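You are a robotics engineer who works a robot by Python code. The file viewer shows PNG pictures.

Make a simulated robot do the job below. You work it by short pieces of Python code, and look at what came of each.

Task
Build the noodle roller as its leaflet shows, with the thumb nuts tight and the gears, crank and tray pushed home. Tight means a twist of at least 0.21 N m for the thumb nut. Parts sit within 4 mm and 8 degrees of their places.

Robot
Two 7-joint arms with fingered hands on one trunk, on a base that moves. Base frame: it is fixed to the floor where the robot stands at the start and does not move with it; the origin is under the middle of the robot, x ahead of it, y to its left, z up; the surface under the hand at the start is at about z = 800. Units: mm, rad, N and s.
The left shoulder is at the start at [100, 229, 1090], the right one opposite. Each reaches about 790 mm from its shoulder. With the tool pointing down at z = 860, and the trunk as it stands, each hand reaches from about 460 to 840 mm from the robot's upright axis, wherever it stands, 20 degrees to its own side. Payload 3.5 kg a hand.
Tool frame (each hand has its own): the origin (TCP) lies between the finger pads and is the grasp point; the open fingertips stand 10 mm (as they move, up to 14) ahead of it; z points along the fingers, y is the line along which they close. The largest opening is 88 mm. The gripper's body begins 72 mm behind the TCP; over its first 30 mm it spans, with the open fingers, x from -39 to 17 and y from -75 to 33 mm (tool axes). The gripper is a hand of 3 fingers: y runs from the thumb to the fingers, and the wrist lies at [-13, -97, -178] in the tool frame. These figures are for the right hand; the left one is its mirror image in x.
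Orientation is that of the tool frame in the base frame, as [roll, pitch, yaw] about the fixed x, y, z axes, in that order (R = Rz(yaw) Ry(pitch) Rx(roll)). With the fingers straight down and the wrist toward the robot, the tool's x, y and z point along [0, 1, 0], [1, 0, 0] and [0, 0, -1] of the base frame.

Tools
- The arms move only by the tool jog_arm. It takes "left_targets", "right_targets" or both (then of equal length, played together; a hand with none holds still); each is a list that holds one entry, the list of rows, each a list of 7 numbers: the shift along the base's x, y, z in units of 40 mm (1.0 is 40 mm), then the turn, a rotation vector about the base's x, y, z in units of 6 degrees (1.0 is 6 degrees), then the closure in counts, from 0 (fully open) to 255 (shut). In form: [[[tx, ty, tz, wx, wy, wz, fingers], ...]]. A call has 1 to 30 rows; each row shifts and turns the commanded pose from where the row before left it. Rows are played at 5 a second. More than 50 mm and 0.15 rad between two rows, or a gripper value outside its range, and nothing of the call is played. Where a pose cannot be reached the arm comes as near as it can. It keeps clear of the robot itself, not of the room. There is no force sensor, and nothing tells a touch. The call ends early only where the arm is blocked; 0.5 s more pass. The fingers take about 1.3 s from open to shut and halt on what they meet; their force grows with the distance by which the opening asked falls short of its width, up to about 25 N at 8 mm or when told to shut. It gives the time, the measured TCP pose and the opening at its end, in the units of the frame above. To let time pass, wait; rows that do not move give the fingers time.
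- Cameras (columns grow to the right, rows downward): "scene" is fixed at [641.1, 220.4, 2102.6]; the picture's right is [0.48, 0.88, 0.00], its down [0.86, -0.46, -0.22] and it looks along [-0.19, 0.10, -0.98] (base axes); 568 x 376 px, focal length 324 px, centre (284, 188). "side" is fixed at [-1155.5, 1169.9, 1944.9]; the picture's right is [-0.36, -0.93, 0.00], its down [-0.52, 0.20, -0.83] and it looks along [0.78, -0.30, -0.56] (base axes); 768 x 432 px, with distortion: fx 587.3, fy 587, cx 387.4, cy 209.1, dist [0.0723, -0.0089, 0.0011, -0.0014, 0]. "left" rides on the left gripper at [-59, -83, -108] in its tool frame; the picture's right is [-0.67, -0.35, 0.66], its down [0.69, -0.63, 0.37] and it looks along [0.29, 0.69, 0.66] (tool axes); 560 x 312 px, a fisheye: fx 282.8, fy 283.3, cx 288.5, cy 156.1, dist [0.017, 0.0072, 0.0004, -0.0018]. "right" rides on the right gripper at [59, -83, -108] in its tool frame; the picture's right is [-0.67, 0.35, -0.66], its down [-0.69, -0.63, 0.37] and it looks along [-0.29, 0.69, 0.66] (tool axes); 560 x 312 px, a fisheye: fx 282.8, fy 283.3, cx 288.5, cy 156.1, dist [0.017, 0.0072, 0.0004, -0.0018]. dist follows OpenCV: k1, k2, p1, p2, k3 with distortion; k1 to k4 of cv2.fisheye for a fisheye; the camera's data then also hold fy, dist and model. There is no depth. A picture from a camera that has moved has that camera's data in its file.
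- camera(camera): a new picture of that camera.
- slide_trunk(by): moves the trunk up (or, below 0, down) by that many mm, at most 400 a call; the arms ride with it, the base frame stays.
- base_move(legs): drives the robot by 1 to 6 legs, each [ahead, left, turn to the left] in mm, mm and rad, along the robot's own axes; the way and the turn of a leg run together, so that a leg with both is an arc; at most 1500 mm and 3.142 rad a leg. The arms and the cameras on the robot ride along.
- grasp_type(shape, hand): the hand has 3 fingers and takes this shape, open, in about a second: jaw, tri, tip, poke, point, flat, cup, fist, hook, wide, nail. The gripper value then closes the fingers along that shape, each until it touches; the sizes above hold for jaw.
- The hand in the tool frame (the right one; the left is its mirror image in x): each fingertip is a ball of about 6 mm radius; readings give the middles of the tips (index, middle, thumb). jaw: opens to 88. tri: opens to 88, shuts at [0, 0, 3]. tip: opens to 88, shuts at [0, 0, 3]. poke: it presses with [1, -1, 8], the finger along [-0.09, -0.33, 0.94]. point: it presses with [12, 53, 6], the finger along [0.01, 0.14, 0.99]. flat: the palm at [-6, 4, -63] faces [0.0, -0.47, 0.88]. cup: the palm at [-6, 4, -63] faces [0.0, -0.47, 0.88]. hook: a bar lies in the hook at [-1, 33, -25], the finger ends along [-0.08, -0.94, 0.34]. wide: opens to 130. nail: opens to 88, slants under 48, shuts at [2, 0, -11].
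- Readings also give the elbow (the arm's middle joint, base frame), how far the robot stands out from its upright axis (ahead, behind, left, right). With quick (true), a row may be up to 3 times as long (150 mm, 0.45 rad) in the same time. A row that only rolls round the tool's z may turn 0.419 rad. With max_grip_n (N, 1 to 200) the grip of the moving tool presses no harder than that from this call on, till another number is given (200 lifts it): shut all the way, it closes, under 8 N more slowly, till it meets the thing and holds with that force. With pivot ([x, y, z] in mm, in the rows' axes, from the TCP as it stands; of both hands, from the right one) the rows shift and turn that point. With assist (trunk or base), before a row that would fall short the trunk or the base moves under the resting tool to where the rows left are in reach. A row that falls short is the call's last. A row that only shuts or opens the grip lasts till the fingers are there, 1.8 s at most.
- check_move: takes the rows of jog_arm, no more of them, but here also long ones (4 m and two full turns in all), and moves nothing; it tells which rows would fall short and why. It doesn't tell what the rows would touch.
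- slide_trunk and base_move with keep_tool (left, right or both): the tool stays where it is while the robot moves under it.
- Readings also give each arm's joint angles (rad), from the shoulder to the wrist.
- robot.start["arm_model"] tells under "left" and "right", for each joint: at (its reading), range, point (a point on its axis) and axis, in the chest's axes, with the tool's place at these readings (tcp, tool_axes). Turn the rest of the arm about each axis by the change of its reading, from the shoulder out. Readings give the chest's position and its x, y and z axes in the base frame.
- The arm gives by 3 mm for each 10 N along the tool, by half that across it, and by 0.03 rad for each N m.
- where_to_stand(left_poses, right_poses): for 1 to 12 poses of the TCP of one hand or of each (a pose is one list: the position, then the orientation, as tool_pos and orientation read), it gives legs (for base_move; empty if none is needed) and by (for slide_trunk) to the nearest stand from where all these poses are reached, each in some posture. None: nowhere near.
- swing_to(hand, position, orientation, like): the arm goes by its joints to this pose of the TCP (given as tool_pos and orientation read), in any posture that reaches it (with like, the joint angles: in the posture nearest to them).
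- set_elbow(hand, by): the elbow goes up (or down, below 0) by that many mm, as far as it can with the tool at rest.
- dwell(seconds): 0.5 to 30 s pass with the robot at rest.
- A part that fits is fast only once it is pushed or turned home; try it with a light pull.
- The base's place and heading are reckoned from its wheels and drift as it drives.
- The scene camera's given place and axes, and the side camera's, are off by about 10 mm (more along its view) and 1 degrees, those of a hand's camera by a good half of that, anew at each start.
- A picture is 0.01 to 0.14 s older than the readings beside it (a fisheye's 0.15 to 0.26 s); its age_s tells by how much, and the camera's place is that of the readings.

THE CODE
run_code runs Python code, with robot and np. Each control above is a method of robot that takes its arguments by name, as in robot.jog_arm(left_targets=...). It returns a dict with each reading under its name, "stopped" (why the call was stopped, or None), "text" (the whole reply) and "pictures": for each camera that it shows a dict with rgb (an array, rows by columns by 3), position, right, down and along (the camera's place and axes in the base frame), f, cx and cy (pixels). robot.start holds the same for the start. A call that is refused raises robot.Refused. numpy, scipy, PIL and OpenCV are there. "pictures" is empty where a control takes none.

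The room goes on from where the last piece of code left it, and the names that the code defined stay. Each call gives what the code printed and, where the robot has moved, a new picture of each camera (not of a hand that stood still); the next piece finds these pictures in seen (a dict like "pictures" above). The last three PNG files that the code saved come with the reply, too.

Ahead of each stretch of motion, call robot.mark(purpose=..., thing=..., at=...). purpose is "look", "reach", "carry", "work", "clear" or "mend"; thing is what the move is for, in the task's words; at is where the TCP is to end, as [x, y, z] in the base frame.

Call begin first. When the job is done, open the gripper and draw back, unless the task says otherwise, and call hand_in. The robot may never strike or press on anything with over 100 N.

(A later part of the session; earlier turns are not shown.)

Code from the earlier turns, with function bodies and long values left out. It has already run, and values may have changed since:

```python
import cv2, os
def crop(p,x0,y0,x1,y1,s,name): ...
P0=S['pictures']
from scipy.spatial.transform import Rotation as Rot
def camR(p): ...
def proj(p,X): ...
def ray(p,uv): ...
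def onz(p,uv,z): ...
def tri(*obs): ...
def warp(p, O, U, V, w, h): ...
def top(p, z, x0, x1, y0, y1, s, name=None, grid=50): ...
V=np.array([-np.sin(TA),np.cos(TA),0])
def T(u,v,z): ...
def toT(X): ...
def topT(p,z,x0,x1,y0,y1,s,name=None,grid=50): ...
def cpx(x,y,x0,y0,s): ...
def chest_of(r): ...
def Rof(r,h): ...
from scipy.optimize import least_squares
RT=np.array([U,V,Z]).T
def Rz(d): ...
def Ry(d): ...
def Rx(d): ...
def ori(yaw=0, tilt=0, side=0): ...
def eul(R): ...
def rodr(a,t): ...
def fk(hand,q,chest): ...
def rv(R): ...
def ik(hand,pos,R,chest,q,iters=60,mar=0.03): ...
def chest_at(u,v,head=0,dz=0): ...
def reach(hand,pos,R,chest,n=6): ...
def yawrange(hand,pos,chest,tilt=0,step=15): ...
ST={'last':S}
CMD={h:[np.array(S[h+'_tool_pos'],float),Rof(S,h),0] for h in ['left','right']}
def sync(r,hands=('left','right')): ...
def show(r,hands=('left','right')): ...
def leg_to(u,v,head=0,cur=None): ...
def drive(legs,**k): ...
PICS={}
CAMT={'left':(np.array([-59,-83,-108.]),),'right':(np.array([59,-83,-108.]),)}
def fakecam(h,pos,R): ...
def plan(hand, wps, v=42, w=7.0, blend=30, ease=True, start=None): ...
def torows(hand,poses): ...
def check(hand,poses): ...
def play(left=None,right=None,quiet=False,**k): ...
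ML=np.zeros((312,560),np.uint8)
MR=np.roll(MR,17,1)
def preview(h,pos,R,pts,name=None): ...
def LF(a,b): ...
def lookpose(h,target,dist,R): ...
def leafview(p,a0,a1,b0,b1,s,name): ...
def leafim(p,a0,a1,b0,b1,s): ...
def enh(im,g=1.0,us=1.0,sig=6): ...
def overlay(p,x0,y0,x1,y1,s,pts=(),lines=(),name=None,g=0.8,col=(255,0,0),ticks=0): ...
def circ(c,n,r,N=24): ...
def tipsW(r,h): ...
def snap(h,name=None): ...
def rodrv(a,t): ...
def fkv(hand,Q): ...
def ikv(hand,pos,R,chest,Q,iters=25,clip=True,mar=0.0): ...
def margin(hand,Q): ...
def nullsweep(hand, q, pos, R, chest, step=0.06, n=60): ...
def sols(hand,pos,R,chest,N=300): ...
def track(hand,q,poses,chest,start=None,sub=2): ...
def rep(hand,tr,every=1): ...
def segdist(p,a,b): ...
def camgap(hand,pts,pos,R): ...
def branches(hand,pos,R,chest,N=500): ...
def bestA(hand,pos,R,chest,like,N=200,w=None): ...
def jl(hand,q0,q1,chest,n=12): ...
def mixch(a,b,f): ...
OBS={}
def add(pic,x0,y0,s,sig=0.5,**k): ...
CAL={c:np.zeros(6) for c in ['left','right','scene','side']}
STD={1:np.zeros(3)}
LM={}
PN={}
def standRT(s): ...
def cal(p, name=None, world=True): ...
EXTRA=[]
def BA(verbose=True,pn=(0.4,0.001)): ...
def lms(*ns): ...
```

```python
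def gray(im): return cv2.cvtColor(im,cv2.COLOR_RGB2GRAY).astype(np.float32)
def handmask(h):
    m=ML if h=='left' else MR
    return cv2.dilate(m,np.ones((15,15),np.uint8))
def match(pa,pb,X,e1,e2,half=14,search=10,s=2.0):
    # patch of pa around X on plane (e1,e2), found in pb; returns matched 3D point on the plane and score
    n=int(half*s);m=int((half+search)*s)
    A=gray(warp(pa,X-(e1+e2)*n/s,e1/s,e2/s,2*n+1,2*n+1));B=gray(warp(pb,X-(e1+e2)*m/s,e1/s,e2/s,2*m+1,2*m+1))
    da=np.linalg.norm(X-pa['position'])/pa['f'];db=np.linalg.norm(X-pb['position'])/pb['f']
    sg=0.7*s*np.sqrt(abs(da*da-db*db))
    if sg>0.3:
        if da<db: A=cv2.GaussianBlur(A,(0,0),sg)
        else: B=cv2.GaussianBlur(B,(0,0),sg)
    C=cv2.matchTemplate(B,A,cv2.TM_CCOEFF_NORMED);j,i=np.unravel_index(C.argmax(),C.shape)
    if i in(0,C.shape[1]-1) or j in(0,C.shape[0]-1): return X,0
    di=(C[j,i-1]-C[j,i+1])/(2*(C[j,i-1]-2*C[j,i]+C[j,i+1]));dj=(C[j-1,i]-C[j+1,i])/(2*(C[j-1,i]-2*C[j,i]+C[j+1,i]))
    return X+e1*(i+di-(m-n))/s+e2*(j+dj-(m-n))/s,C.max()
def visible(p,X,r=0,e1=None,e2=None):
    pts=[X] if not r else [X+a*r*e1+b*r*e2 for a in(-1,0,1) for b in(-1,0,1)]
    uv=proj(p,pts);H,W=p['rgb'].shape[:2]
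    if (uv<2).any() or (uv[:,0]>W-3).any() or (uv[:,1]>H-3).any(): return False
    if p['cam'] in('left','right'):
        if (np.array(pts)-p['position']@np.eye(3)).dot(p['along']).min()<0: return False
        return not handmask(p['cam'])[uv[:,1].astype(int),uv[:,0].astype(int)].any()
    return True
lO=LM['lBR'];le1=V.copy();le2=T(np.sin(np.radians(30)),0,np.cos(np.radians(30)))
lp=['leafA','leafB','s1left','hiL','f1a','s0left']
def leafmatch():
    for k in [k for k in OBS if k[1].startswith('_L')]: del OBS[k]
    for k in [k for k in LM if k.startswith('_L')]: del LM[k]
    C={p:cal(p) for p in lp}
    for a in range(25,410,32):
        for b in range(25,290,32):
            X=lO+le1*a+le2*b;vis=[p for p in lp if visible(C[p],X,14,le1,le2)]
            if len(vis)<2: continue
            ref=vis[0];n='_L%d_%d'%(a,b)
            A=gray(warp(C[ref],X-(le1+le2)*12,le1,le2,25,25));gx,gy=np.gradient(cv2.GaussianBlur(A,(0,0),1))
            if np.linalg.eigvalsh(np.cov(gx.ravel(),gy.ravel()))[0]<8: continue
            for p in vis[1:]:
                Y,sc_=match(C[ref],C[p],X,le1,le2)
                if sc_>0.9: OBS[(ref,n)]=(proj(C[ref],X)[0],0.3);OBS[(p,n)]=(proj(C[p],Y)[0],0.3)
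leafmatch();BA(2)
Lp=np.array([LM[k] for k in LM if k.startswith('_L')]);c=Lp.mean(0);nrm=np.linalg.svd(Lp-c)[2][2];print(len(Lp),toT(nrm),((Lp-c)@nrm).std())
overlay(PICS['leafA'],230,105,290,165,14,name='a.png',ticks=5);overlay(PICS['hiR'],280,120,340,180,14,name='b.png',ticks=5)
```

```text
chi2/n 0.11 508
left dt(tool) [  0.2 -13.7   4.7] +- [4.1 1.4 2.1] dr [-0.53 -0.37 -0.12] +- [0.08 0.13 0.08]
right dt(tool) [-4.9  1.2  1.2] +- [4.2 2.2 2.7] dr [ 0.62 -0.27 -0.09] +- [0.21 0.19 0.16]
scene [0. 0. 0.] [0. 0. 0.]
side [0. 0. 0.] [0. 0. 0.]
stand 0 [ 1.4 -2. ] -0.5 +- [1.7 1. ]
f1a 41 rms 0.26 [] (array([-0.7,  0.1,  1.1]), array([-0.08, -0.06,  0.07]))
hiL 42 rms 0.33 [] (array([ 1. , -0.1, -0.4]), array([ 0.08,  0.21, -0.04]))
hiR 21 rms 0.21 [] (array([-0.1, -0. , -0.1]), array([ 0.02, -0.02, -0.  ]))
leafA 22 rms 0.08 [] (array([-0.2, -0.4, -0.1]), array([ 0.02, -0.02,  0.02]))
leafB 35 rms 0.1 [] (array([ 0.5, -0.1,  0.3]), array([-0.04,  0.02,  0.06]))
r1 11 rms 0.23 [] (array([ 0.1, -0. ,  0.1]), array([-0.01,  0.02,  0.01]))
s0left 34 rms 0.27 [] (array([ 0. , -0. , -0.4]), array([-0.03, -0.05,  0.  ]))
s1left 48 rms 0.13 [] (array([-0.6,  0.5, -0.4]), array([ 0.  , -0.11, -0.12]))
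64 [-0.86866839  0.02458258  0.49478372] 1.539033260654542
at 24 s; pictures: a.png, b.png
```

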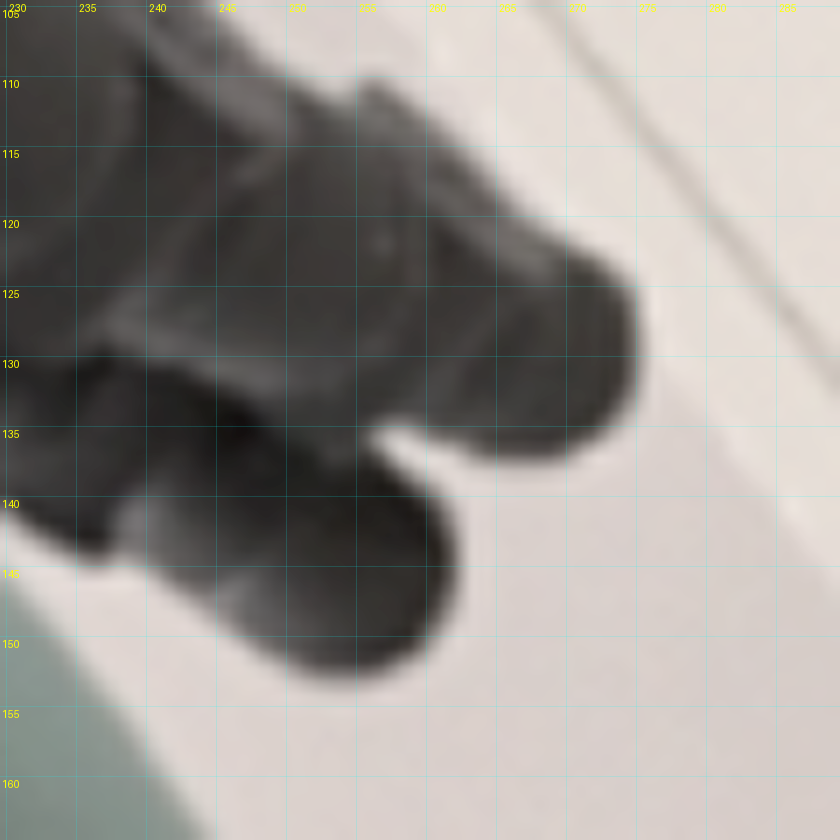

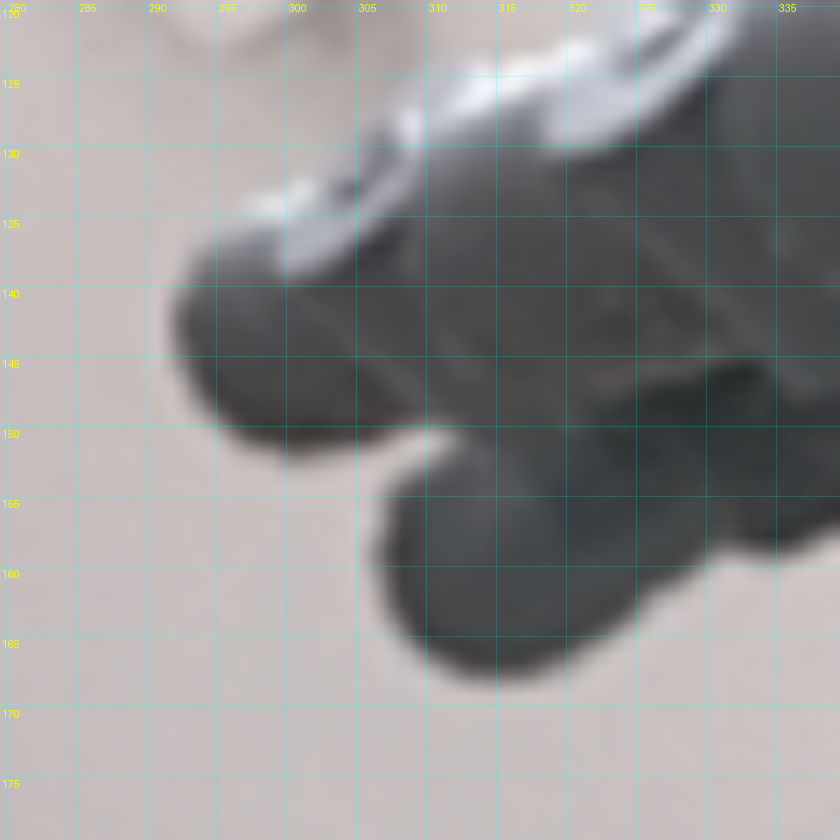

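```python
NOM={}
for h in ['left','right']:
    sx=-1 if h=='left' else 1
    Ms=[];ts=[]
    for k,p in PICS.items():
        if p['cam']==h and 'r' in p:
            R=Rof(p['r'],h);Ms.append(camR(p)@R);ts.append(R.T@(p['position']-np.array(p['r'][h+'_tool_pos'])))
    print(h,np.round(ts,1).tolist());u_,_,vt=np.linalg.svd(np.mean(Ms,0));NOM[h]=(np.mean(ts,0),u_@vt)
m=np.diag([-1,1,1.]);print(NOM['left'][1].round(4));print(NOM['right'][1].round(4))
tl=(NOM['left'][0]+m@NOM['right'][0])/2;print(tl)
def toolcam(h,p=None):
    q=dict(p if p is not None else P0[h]);q['cam']=h;q['position']=NOM[h][0];q['right'],q['down'],q['along']=NOM[h][1];return cal(q,world=False)
TIPOBS=[('left',[-4.3,49.4,2.0],(267.3,129.5)),('left',[8.6,50.2,2.9],(254,144.7)),('right',[5.4,49.0,1.9],(300.5,143.5)),('right',[-8.3,49.4,3.3],(315,159.3))]
def tipres(): return np.concatenate([(proj(toolcam(h),X)[0]-uv)/2.0 for h,X,uv in TIPOBS])
print(tipres()*2)
EXTRA[:]=[tipres]
BA(1,pn=(0.6,0.0015));print(tipres()*2);lms()
```

```text
left [[-59.1, -83.3, -108.7], [-59.0, -81.3, -107.6], [-58.7, -84.0, -108.4]]
right [[60.1, -83.3, -108.2], [58.9, -84.3, -107.7]]
[[-0.6706 -0.3487  0.6548]
 [ 0.685  -0.6299  0.3661]
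 [ 0.2848  0.694   0.6613]]
[[-0.6706  0.3487 -0.6548]
 [-0.685  -0.6297  0.3663]
 [-0.2846  0.6942  0.6611]]
[ -59.23425457  -83.32556489 -108.09513592]
[-8.16209978  5.11409733 -6.35728129  3.3021715  -0.92947507 -5.3813407  -2.75102139 -5.80632546]
chi2/n 0.08 508
left dt(tool) [  5.2 -12.9   3.3] +- [1.  1.3 1.4] dr [-0.46 -0.41 -0.07] +- [0.1  0.15 0.1 ]
right dt(tool) [-1.9  2.3  0.5] +- [1.7 1.9 1.7] dr [ 0.5  -0.2  -0.03] +- [0.24 0.2  0.15]
scene [0. 0. 0.] [0. 0. 0.]
side [0. 0. 0.] [0. 0. 0.]
stand 0 [-0.4 -2. ] -0.48 +- [1.3 1.1]
[-1.69330816  0.87892447 -0.17821119 -0.77138648  1.15764494  0.16401567 -0.78662542 -0.43889643]
wBL [580.5 278.2 829.6]
kBL [517.8 268.1 828.3]
kBR [518.2 242.3 827.6]
kFR [458.  240.  824.7]
kFL [456.6 268.  828.7]
pBL [573.  221.3 832.5]
f1R [491.8 350.6 903.5]
f1L [490.  457.6 902.1]
tBR [500.1 395.7 903. ]
tFR [480.8 395.9 903.7]
tFL [479.  412.8 905.4]
tBL [500.4 412.5 902. ]
f2R [736.6 427.5 902.5]
c2L [536.4 491.7 819.5]
c2P [536.4 438.2 834.1]
lfoot [642.3 525.5 807.3]
lBR [451.  528.1 809.1]
svBL [735.6 267.4 834.3]
mBR [396.7 368.  844.4]
mIn [390.5 466.9 825. ]
mcBR [420.4 343.9 838.6]
f1bR [482.2 339.7 804.9]
f1bL [479.6 468.2 804.8]
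wFL [392.1 276.3 827.3]
c2R [536.  384.6 819.8]
svBR [735.6  78.7 831.4]
rBL [542.2 203.5 970.8]
hL [731.3  21.2 810.6]
pFL [403.8 221.3 833.8]
m0BL [408.  533.  835.5]
m0cBL [432.4 554.8 832.6]
rFL [434.6 201.7 968.8]
wBR [585.7 -20.4 827.4]
wFR [393.5 -22.5 835. ]
rFR [435.   52.4 972.6]
rBR [543.4  53.5 970.7]
n1 [352.  -7. 807.]
at 24 s; pictures: none, as the robot has not moved
```

```python
for h,sx in(('left',-1),('right',1)): NOM[h]=(np.array([59.*sx,-83.2,-108.1]),NOM[h][1])
def W2B(X,s=None):
    R,t=standRT(ST['stand'] if s is None else s);return R.T@(np.array(X,float)-t)
def B2W(X,s=None):
    R,t=standRT(ST['stand'] if s is None else s);return np.array(X,float)@R.T+t
def P_(u,v,z): return W2B(T(u,v,z))
def O_(yaw=0,tilt=0,side=0): return standRT(ST['stand'])[0].T@ori(yaw,tilt,side)
def G_(w): return float(np.clip((88-w)/88*255,0,255))
def sim(hand,poses,q=None,chest=None,verbose=True):
    chest=chest or chest_of(ST['last']);q=ST['last'][hand+'_joint angles'] if q is None else q
    tr=track(hand,q,poses,chest);Q=np.array([t[0] for t in tr]);PT=np.array([t[1] for t in tr]);E=max(t[2] for t in tr)
    M,J=margin(hand,Q);i=M.argmin();cg=min(camgap(hand,PT[k],poses[k][0],poses[k][1]) for k in range(len(tr)))
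    el=toT(B2W(PT[:,3]));dq=np.abs(np.diff(np.vstack([q,Q]),axis=0)).max()
    ok=M[i]>0.1 and E<1 and cg>55 and el[:,2].min()>960
    if verbose: print(hand,'ok' if ok else 'NOT OK','rows',len(tr),'min margin %.2f j%d row %d'%(M[i],J[i],i),'err %.1f'%E,'camgap %.0f'%cg,'max dq %.2f'%dq,'elbow zmin %.0f'%el[:,2].min(),'end elb',el[-1].round(0),'q',Q[-1].round(2))
    return ok,Q[-1]
def go(left=None,right=None,force=False,**k):
    for h,ps_ in(('left',left),('right',right)):
        if ps_:
            ok,_=sim(h,ps_)
            c=check(h,ps_).split('\n')[0]
            if c!='every row is in reach': print(c);ok=False
            if not ok and not force: raise RuntimeError('path not ok')
    return play(left=left,right=right,**k)
def mark(purpose,thing,at): robot.mark(purpose=purpose,thing=thing,at=[float(x) for x in at])
mark('reach','side frame',P_(491,404,867))
r=go(left=plan('left',[(P_(491,404,950),O_(1),G_(60))]))
snap('left','f1b');overlay(cal('f1b'),240,0,560,312,5,{k:LM[k] for k in ['f1R','f1L','f1bR','f1bL','wBL','kBL','kFR','svBL','f2R','lfoot']},name='a.png',ticks=20,g=0.7)
print(r['left_fingertips'])
```

```text
left ok rows 4 min margin 0.37 j4 row 0 err 0.0 camgap 102 max dq 0.11 elbow zmin 1128 end elb [ 292.  684. 1128.] q [ 1.72  1.18 -1.24  2.09  1.63 -1.69  1.9 ]
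t 25.3 stopped None base [-128.2, 231.6, 0.318] chest [-82.8, 245.7, 1067.3]
left T [493.9 402.2 949.1] err [ 2.9 -1.8 -0.9] rot err [-0.    0.26 -0.15] w 67.6 elb [ 291.  682. 1128.] q [ 1.73  1.18 -1.23  2.09  1.63 -1.7   1.9 ]
[[-4.3, 36.7, 3.8], [8.7, 36.3, 4.4], [0.1, -40.7, 2.5]]
at 25 s; pictures: scene, left, side, a.png
```

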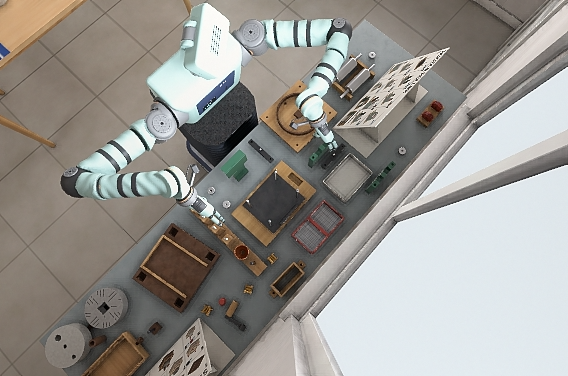

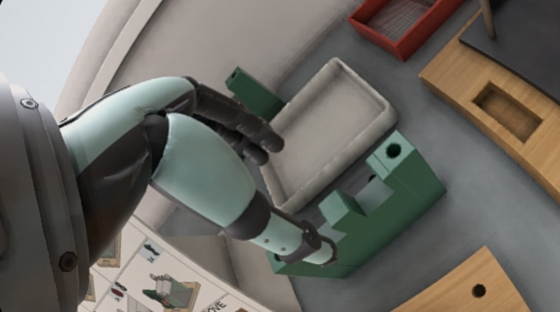

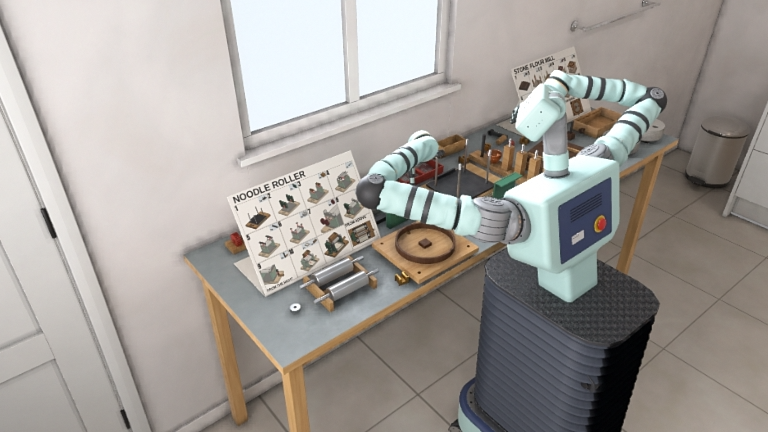

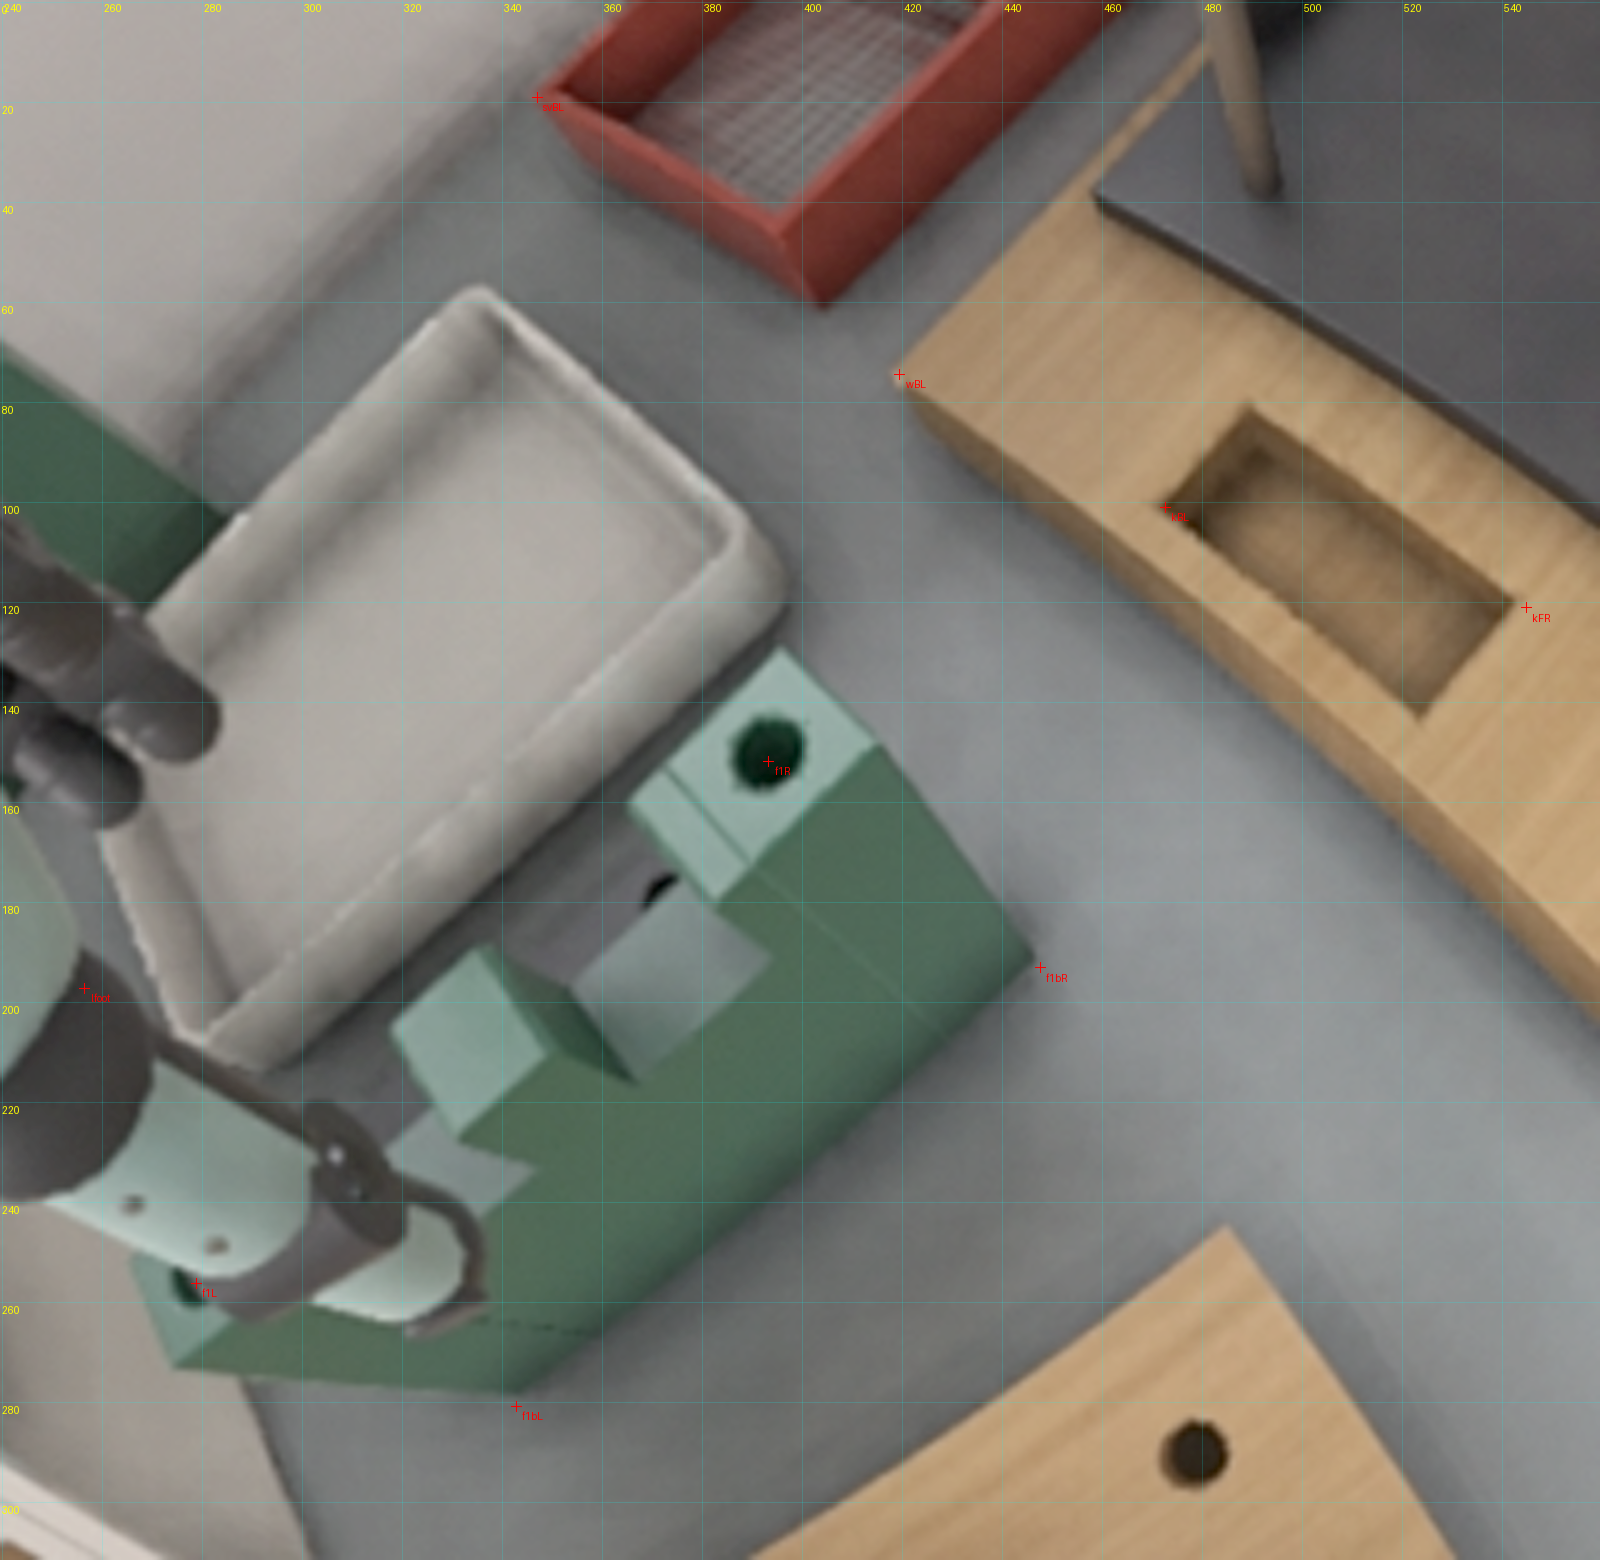

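```python
add('f1b',240,0,5,wBL=(893,374),kBL=(1157,506),kBR=(1250,403),kFR=(1516,601),kFL=(1421,720),pBL=(1093,194),f1R=(768,753),tBR=(479,947),tFR=(549,1053),tFL=(457,1138),tBL=(390,1026),svBL=(536,90),mBR=(1195,1454),mcBR=(1227,1223),f1bR=(1036,957),f1bL=(520,1396),f1tBR=(781,645),f1tFR=(879,744),f1tFL=(172,1368))
add('f1a',260,0,5,f1tBR=(1036,508),f1tFR=(1111,565),f1tFL=(637,1047))
BA(1,pn=(0.6,0.0015));lms('f1R','f1L','tBR','tFR','tFL','tBL','f1bR','f1bL','f1tBR','f1tFR','f1tFL','wBL','kBL','kBR','kFR','kFL','pBL','rFL','rBL','rFR','rBR')
def tcp_of(p):
    h=p['cam'];M=camR(p);u_,_,vt=np.linalg.svd(M);M=u_@vt;R=M.T@NOM[h][1];return p['position']-R@NOM[h][0],R
def serr(p):
    h=p['cam'];P,R=tcp_of(p);print(h,'settled',toT(B2W(P)).round(1),'err',toT(P-CMD[h][0]).round(1),np.degrees(RT.T@rv(R@CMD[h][1].T)).round(2))
serr(PICS['f1b']);serr(snap('left'));serr(seen['left']|{'cam':'left'})
```

```text
chi2/n 0.11 552
left dt(tool) [  5.3 -12.4   4. ] +- [1.  1.3 1.3] dr [-0.45 -0.3  -0.04] +- [0.1  0.13 0.09]
right dt(tool) [-2.3  3.1  2. ] +- [1.6 1.8 1.6] dr [ 0.37 -0.26 -0.08] +- [0.23 0.2  0.14]
scene [0. 0. 0.] [0. 0. 0.]
side [0. 0. 0.] [0. 0. 0.]
stand 0 [-0.4 -1.8] -0.51 +- [1.2 1. ]
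f1R [493.7 350.6 901.6]
f1L [491.7 458.1 901. ]
tBR [502.4 395.9 900.9]
tFR [483.8 395.9 899.8]
tFL [483.2 412.8 899.3]
tBL [502.5 412.9 900.6]
f1bR [485.2 339.4 801. ]
f1bL [482.3 469.1 800.5]
f1tBR [503.5 340.  901.9]
f1tFR [483.9 339.8 900.8]
f1tFL [481.2 468.  901.5]
wBL [582.7 278.8 828.2]
kBL [519.8 268.6 826.8]
kBR [520.  242.2 826.7]
kFR [460.4 239.7 822.4]
kFL [458.5 268.4 827.1]
pBL [575.1 222.  831.5]
rFL [436.2 201.6 967.5]
rBL [544.  203.6 969.6]
rFR [436.8  52.4 970.7]
rBR [545.2  53.4 969.4]
left settled [493.6 403.8 948.5] err [ 2.6 -0.2 -1.5] [ 0.16  0.13 -0.16]
left settled [493.8 403.8 948.4] err [ 2.8 -0.2 -1.6] [ 0.11  0.11 -0.2 ]
left settled [493.6 403.8 948.5] err [ 2.6 -0.2 -1.5] [ 0.16  0.13 -0.16]
at 26 s; pictures: none, as the robot has not moved
```

```python
def resync(p,rot=False):
    h=p['cam'];P,R=tcp_of(p);CMD[h][0]=P
    if rot: CMD[h][1]=R
resync(PICS['f1b'])
def hold(h,g,n=1): return [(CMD[h][0],CMD[h][1],g)]*n
def grip(h,g,**k):
    r=play(**{h:hold(h,g)},**k);print(r[h+'_fingertips']);return r
ps=plan('left',[(P_(492.8,404.3,867),O_(1.1),G_(42))],v=30)
ps+=[(ps[-1][0],ps[-1][1],255)]
r=go(left=ps);print(r['left_fingertips'])
p=snap('left','f1g');serr(p)
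overlay(cal('f1g'),200,0,560,312,4,{k:LM[k] for k in ['f1R','f1L','f1bR','f1bL','f1tFR','f1tBR','wBL','kBL','kFR','svBL']},name='a.png',ticks=20,g=0.7)
```

```text
left ok rows 5 min margin 0.42 j4 row 1 err 0.0 camgap 102 max dq 0.09 elbow zmin 1079 end elb [ 298.  683. 1079.] q [ 1.55  1.12 -1.29  2.09  1.37 -1.6   1.93]
t 29.4 stopped None base [-128.2, 231.6, 0.318] chest [-82.5, 245.6, 1067.3]
left T [492.6 403.8 866. ] err [-0.2 -0.5 -1. ] rot err [0.17 0.27 0.09] w 13.7 elb [ 300.  687. 1081.] q [ 1.56  1.12 -1.29  2.1   1.38 -1.61  1.95]
[[-3.7, 13.6, 3.7], [10.1, 14.1, 2.7], [0.0, -12.5, 2.5]]
left settled [493.9 403.6 867. ] err [ 1.1 -0.7  0. ] [0.14 0.24 0.21]
at 29 s; pictures: scene, left, side, a.png
```

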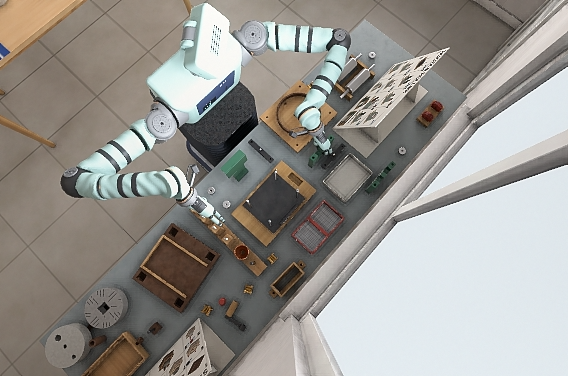

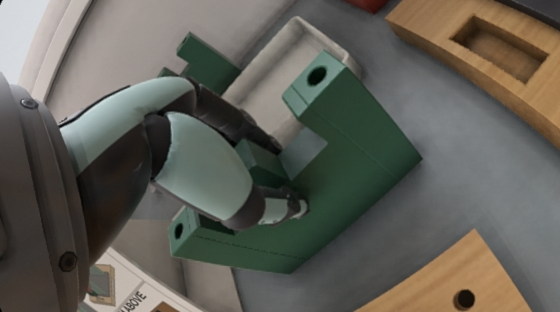

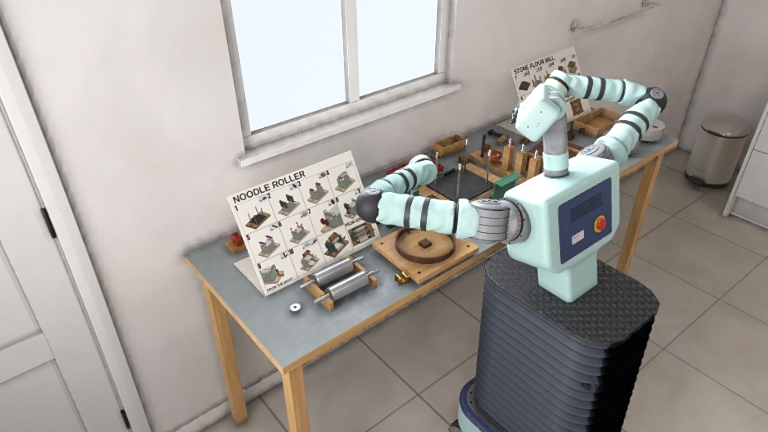

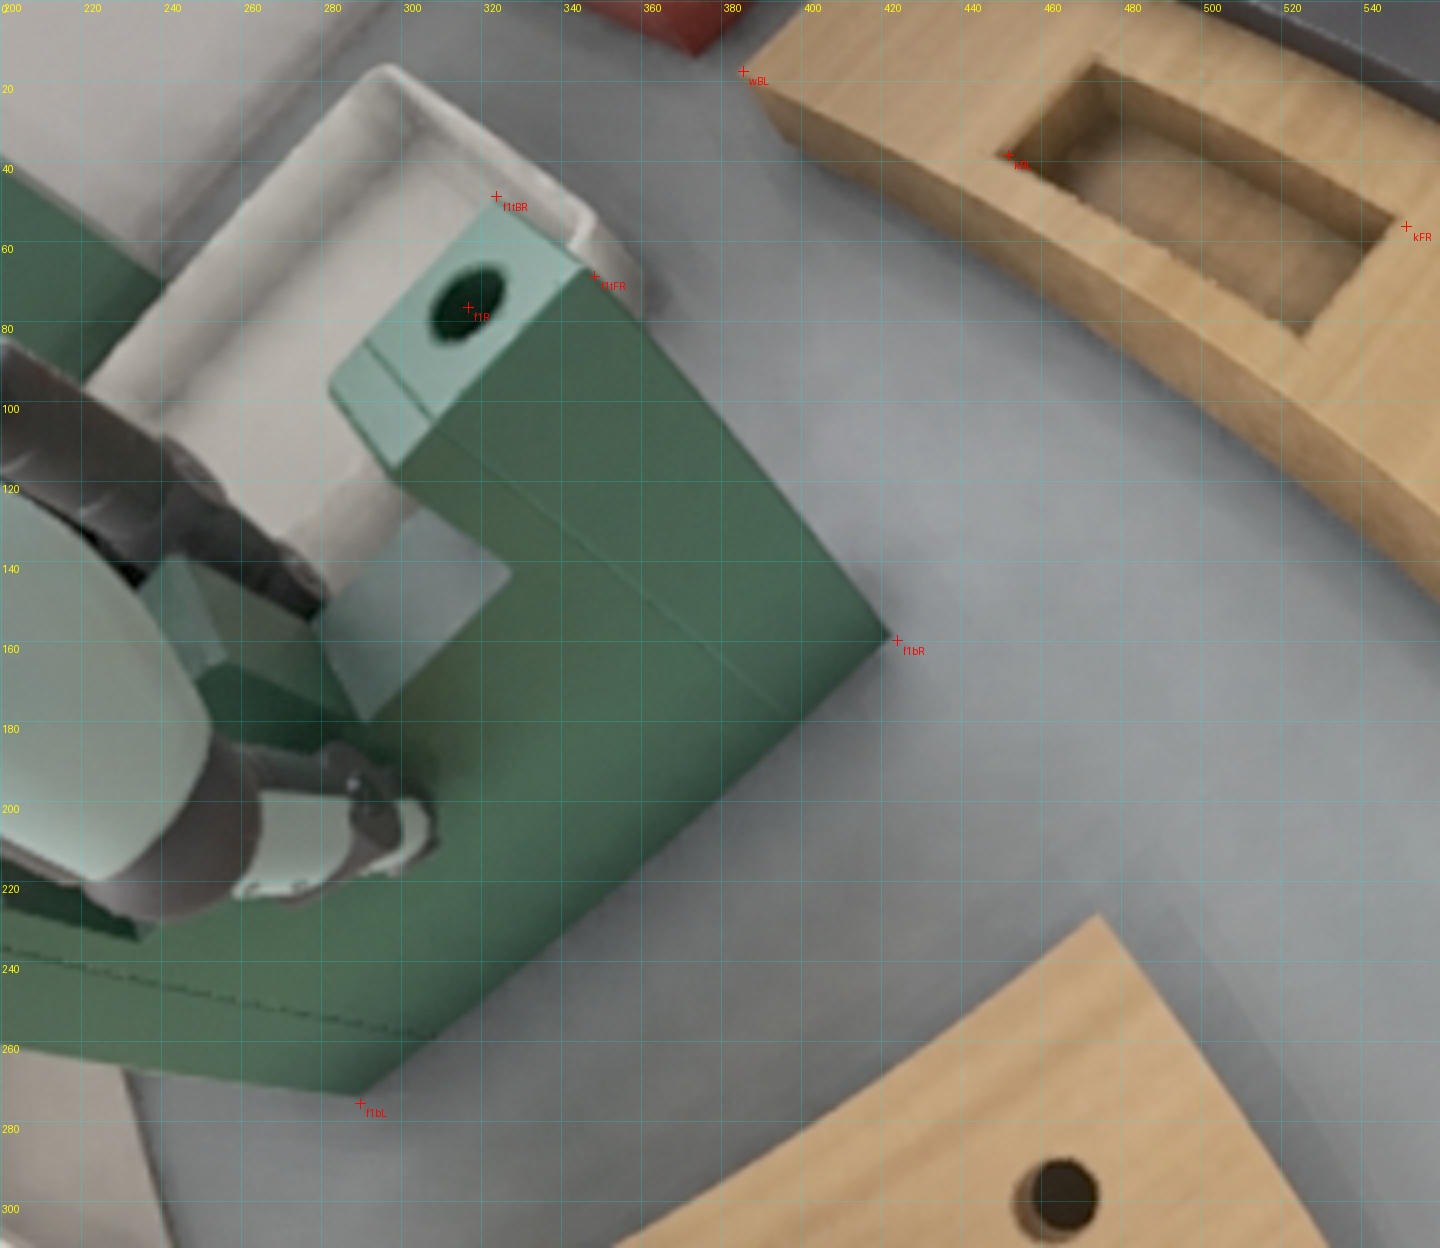

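```python
add('f1g',200,0,4,wBL=(738,71),kBL=(991,154),kBR=(1096,61),kFR=(1399,218),kFL=(1306,341),mBR=(1056,1201),mcBR=(1099,911))
mark('carry','side frame',P_(490,202.6,899))
ps=plan('left',[(P_(492.8,404.3,950),None),(P_(490,345,1060),O_(-40)),(P_(490.1,202.6,1062),O_(-88.9))],v=38,w=7,blend=50)
r=go(left=ps);print(r['left_fingertips'])
p=snap('left','f1h');serr(p)
overlay(cal('f1h'),200,0,560,312,4,{k:LM[k] for k in ['rFL','rBL','rFR','rBR','wBL','kBL','kFR','pFL','wFR','wFL']},name='a.png',ticks=20,g=0.7)
```

```text
left ok rows 17 min margin 0.41 j4 row 0 err 0.0 camgap 91 max dq 0.15 elbow zmin 1091 end elb [ 361.  520. 1119.] q [ 1.84  0.58 -0.86  1.28  2.32 -1.7   0.12]
t 34.0 stopped None base [-128.2, 231.6, 0.318] chest [-82.0, 246.3, 1068.0]
left T [ 489.4  201.9 1062.6] err [-0.7 -0.7  0.6] rot err [-0.09 -0.06 -0.09] w 11.5 elb [ 361.  527. 1120.] q [ 1.84  0.59 -0.86  1.31  2.31 -1.7   0.14]
[[-1.5, 15.0, 4.0], [8.8, 9.9, 3.3], [-10.0, -10.3, 1.3]]
left settled [ 490.   202.6 1062.3] err [-0.1 -0.   0.3] [-0.12 -0.21 -0.1 ]
at 34 s; pictures: scene, left, side, a.png
```

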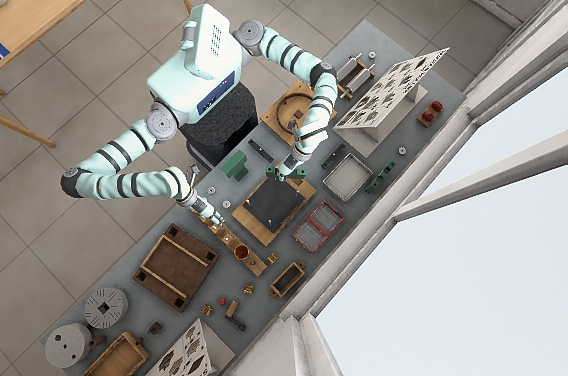

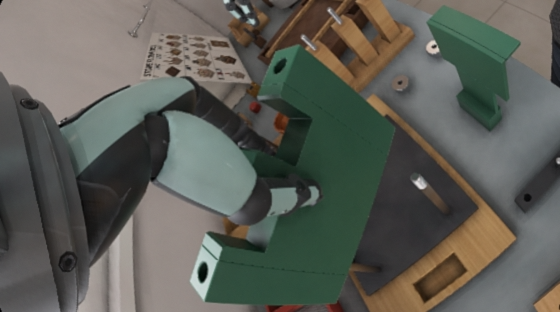

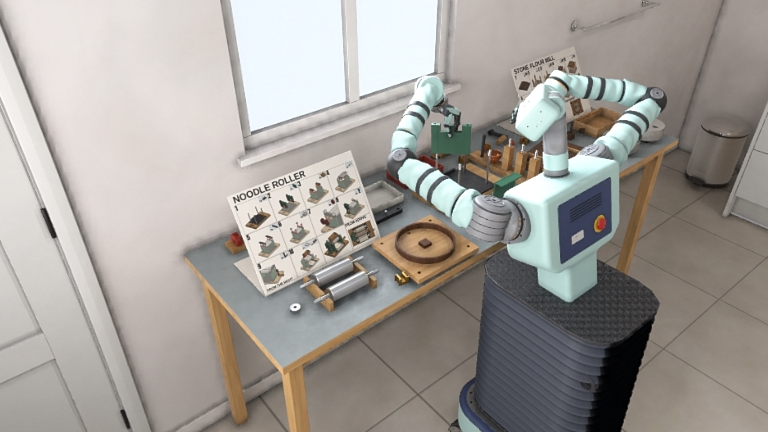

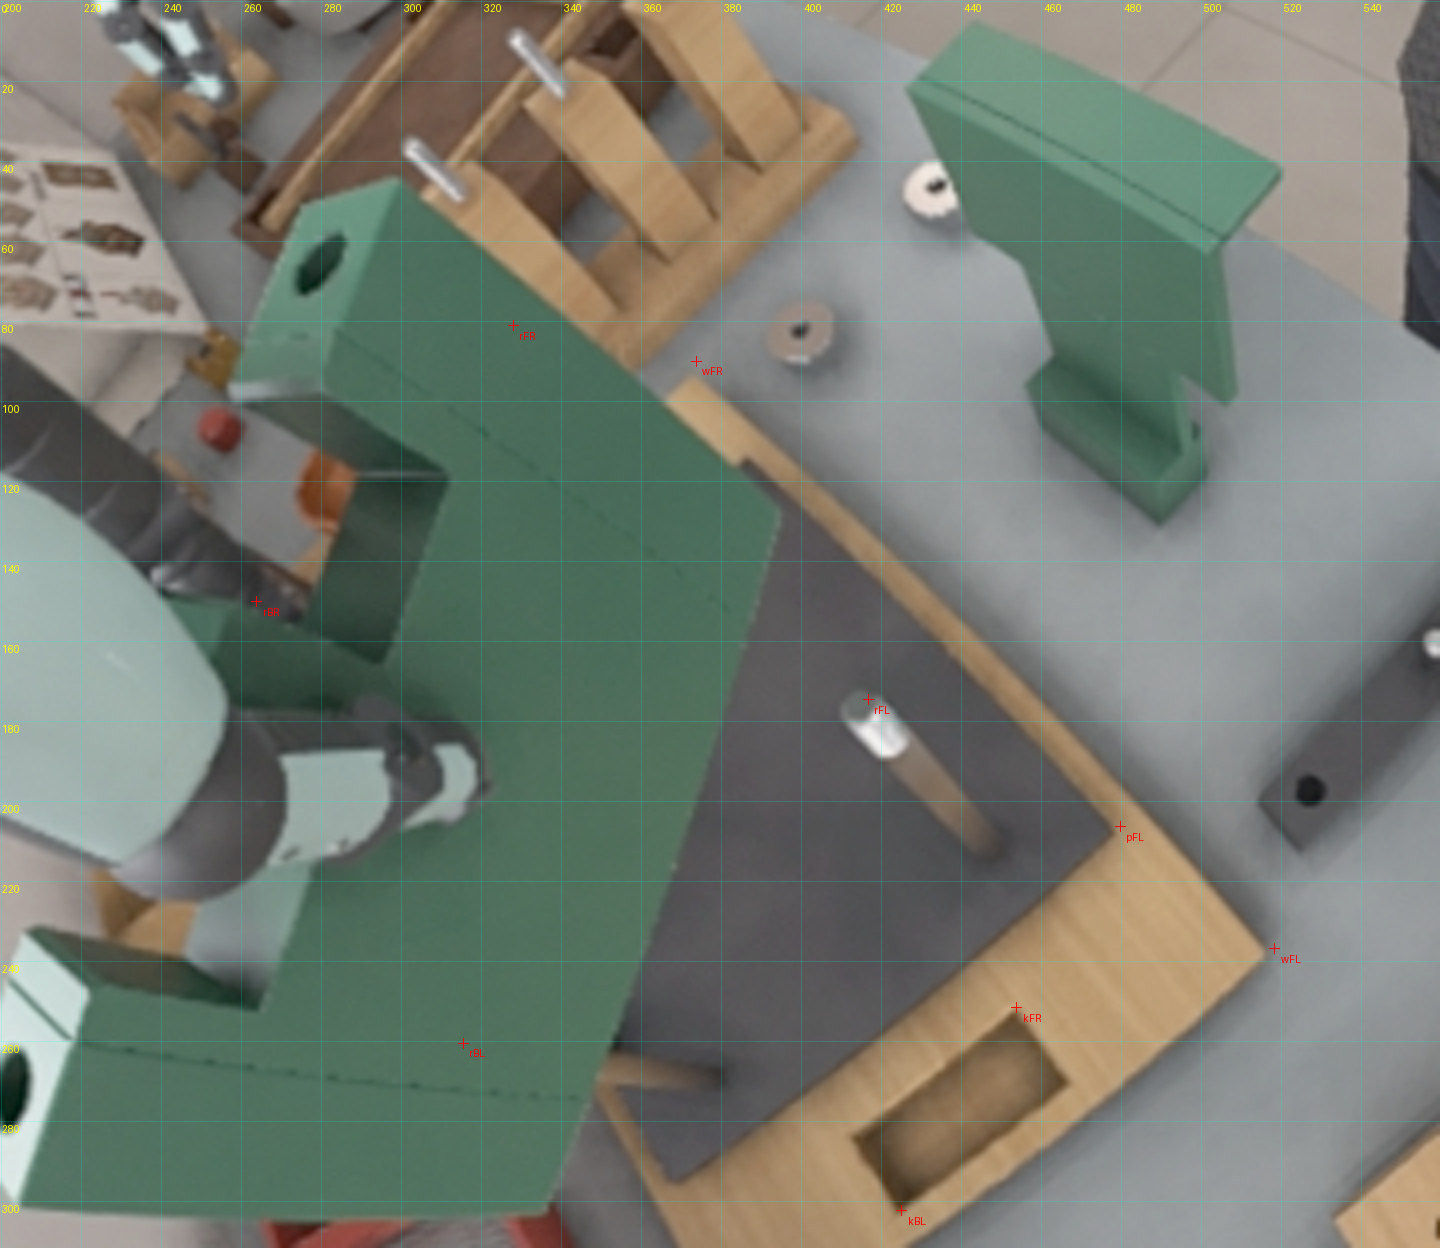

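```python
add('f1h',200,0,4,wFL=(1267,955),wFR=(693,376),pFL=(1115,830),kFR=(1016,1011),kFL=(1070,1082),kBL=(901,1210),kBR=(850,1137),pBL=(675,1182),rFL=(859,707),n1=(800,330),c1B=(1310,790),mcBR=(1334,1218))
add('s0left',260,0,5,c1B=(1274,596))
BA(1,pn=(0.6,0.0015));lms('rFL','rBL','rFR','rBR','wFL','wFR','wBL','wBR','kBL','kBR','kFR','kFL','pFL','pBL','n1','c1B')
def frame_pts(d):
    L,t,H,hx,so,si,sd_=d;P={}
    for e,sx in(('R',-1),('L',1)):
        P['h'+e]=[sx*hx,0,H];P['hb'+e]=[sx*hx,0,0]
        for f,sy in(('F',-1),('B',1)):
            P['t'+f+e]=[sx*L/2,sy*t/2,H];P['b'+f+e]=[sx*L/2,sy*t/2,0];P['ti'+f+e]=[sx*so,sy*t/2,H];P['m'+f+e]=[sx*si,sy*t/2,H]
            P['so'+f+e]=[sx*so,sy*t/2,H-sd_];P['si'+f+e]=[sx*si,sy*t/2,H-sd_]
    return {k:np.array(v,float) for k,v in P.items()}
def picks(x0,y0,s,**k): return {n:np.array(cpx(x,y,x0,y0,s)) for n,(x,y) in k.items()}
FO={'f1h':picks(200,0,4,tFR=(399,178),tBR=(303,207),bFR=(781,511),bFL=(546,1212),tFL=(20,1207),hR=(321,264),tiFR=(325,394),tiBR=(229,400),soFR=(449,476),siFR=(385,665),soFL=(260,1011),tiFL=(91,986),tiBL=(30,927)),
'f1g':picks(200,0,4,tFR=(586,264),tBR=(494,200),bFR=(892,635),bFL=(356,1097),hR=(468,304),tiFR=(394,469),tiBR=(329,386),soFR=(514,572),siFR=(365,722)),
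'f1b':picks(240,0,5,tFR=(879,744),tBR=(781,645),hR=(768,753),tiFR=(716,903),tiBR=(627,802),soFR=(772,957),siFR=(637,1083),mBR=(479,947),mFR=(549,1053),mFL=(457,1138),mBL=(390,1026),siFL=(540,1168),bFR=(1036,957),bFL=(520,1396),tFL=(172,1368)),
'f1a':picks(260,0,5,hR=(1035,572),hL=(647,973),mBR=(846,714),mFR=(910,777),mFL=(851,843),mBL=(787,775),bFR=(1150,766),bFL=(779,1137),tBR=(1036,508),tFR=(1111,565),tBL=(582,978),tFL=(637,1047)),
's0left':picks(260,0,5,hR=(610,599),hL=(407,959),mBR=(503,735),mFR=(557,760),mFL=(523,821),mBL=(469,794),bFR=(776,727),bFL=(574,1089))}
def pose6(x,R0=np.eye(3)): return np.array(x[:3]),Rot.from_rotvec(x[3:6]).as_matrix()@R0
RF0=RT@np.array([[0,1,0],[1,0,0],[0,0,1.]]).T   # x along +v, y along +u (mirror frame, only for points)
def res(x):
    P=frame_pts(x[:7]);o=[]
    for k,ob in FO.items():
        t,R=pose6(x[13:19] if k=='f1h' else x[7:13],RF0)
        o.append((proj(cal(k),[R@P[n]+t for n in ob])-np.array(list(ob.values()))).ravel())
    return np.concatenate(o)
x0=np.r_[128,19.5,100,54,37,8.5,22,T(492.8,404.3,800),0,0,0,T(490,202,996),0,0,-1.15]
s=least_squares(res,x0,loss='soft_l1');x=s.x;print(x[:7].round(1),np.abs(s.fun).max(),s.fun.std())
FD=x[:7]
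for a in(x[7:13],x[13:19]):
    t,R=pose6(a,RF0);print(toT(t).round(1),(RT.T@R).round(3));print({k:toT(R@frame_pts(FD)[k]+t).round(1) for k in['hbR','hbL']})
```

```text
chi2/n 0.14 592
left dt(tool) [  4.7 -12.4   4.2] +- [0.7 0.7 0.9] dr [-0.43 -0.25 -0.03] +- [0.09 0.1  0.08]
right dt(tool) [-4.1  5.   3.8] +- [1.3 1.3 1.2] dr [ 0.12 -0.17  0.04] +- [0.19 0.18 0.12]
scene [0. 0. 0.] [0. 0. 0.]
side [0. 0. 0.] [0. 0. 0.]
stand 0 [ 0.3 -1.8] -0.49 +- [1.1 0.9]
f1g 7 rms 1.03 [('kBL', [2.6, 0.1])] (array([-0.8, -0.3,  0.1]), array([ 0.02, -0.02,  0.  ]))
rFL [437.7 200.7 966.2]
rBL [545.  202.9 968.7]
rFR [438.9  51.4 968.9]
rBR [547.2  53.  967.9]
wFL [395.4 276.1 823.2]
wFR [399.7 -24.1 825. ]
wBL [583.5 278.6 827.8]
wBR [590.3 -20.5 824.7]
kBL [520.7 268.2 826.1]
kBR [521.1 241.3 825.3]
kFR [460.3 240.7 825.1]
kFL [459.4 267.5 825.5]
pFL [406.7 220.5 830.8]
pBL [574.2 222.8 833.1]
n1 [355.2  -8.3 816.4]
c1B [354.3 249.9 814.3]
[129.2  19.5  99.   53.9  35.8   8.9  23.4] 2.2814654822761042 0.6902768844422338
[493.9 403.8 801.1] [[-0.027  1.    -0.004]
 [ 1.     0.027 -0.001]
 [ 0.001  0.004  1.   ]]
{'hbR': array([495.4, 350. , 801. ]), 'hbL': array([492.5, 457.7, 801.1])}
[482.8 205.9 994.3] [[ 0.823  0.564  0.073]
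 [ 0.567 -0.823 -0.035]
 [-0.04  -0.07   0.997]]
{'hbR': array([438.5, 175.4, 996.5]), 'hbL': array([527.1, 236.4, 992.1])}
at 34 s; pictures: none, as the robot has not moved
```

```python
r=grip('left',255,max_grip_n=13)
p=snap('left','f1h2');serr(p)
overlay(cal('f1h2'),180,0,560,312,4,{k:LM[k] for k in ['rFL','rBL']},name='a.png',ticks=20,g=0.7)
```

```text
t 34.7 stopped None base [-128.2, 231.6, 0.318] chest [-81.9, 246.2, 1068.0]
left T [ 489.5  201.8 1062.5] err [-0.6 -0.8  0.5] rot err [-0.09 -0.   -0.09] w 13.7 elb [ 361.  527. 1120.] q [ 1.84  0.58 -0.86  1.31  2.31 -1.7   0.14]
[[-5.2, 14.3, 2.9], [9.1, 13.7, 2.9], [-0.3, -12.8, 1.9]]
left settled [ 490.1  202.5 1062.3] err [-0.  -0.1  0.3] [-0.11 -0.18 -0.1 ]
at 35 s; pictures: scene, side, a.png
```

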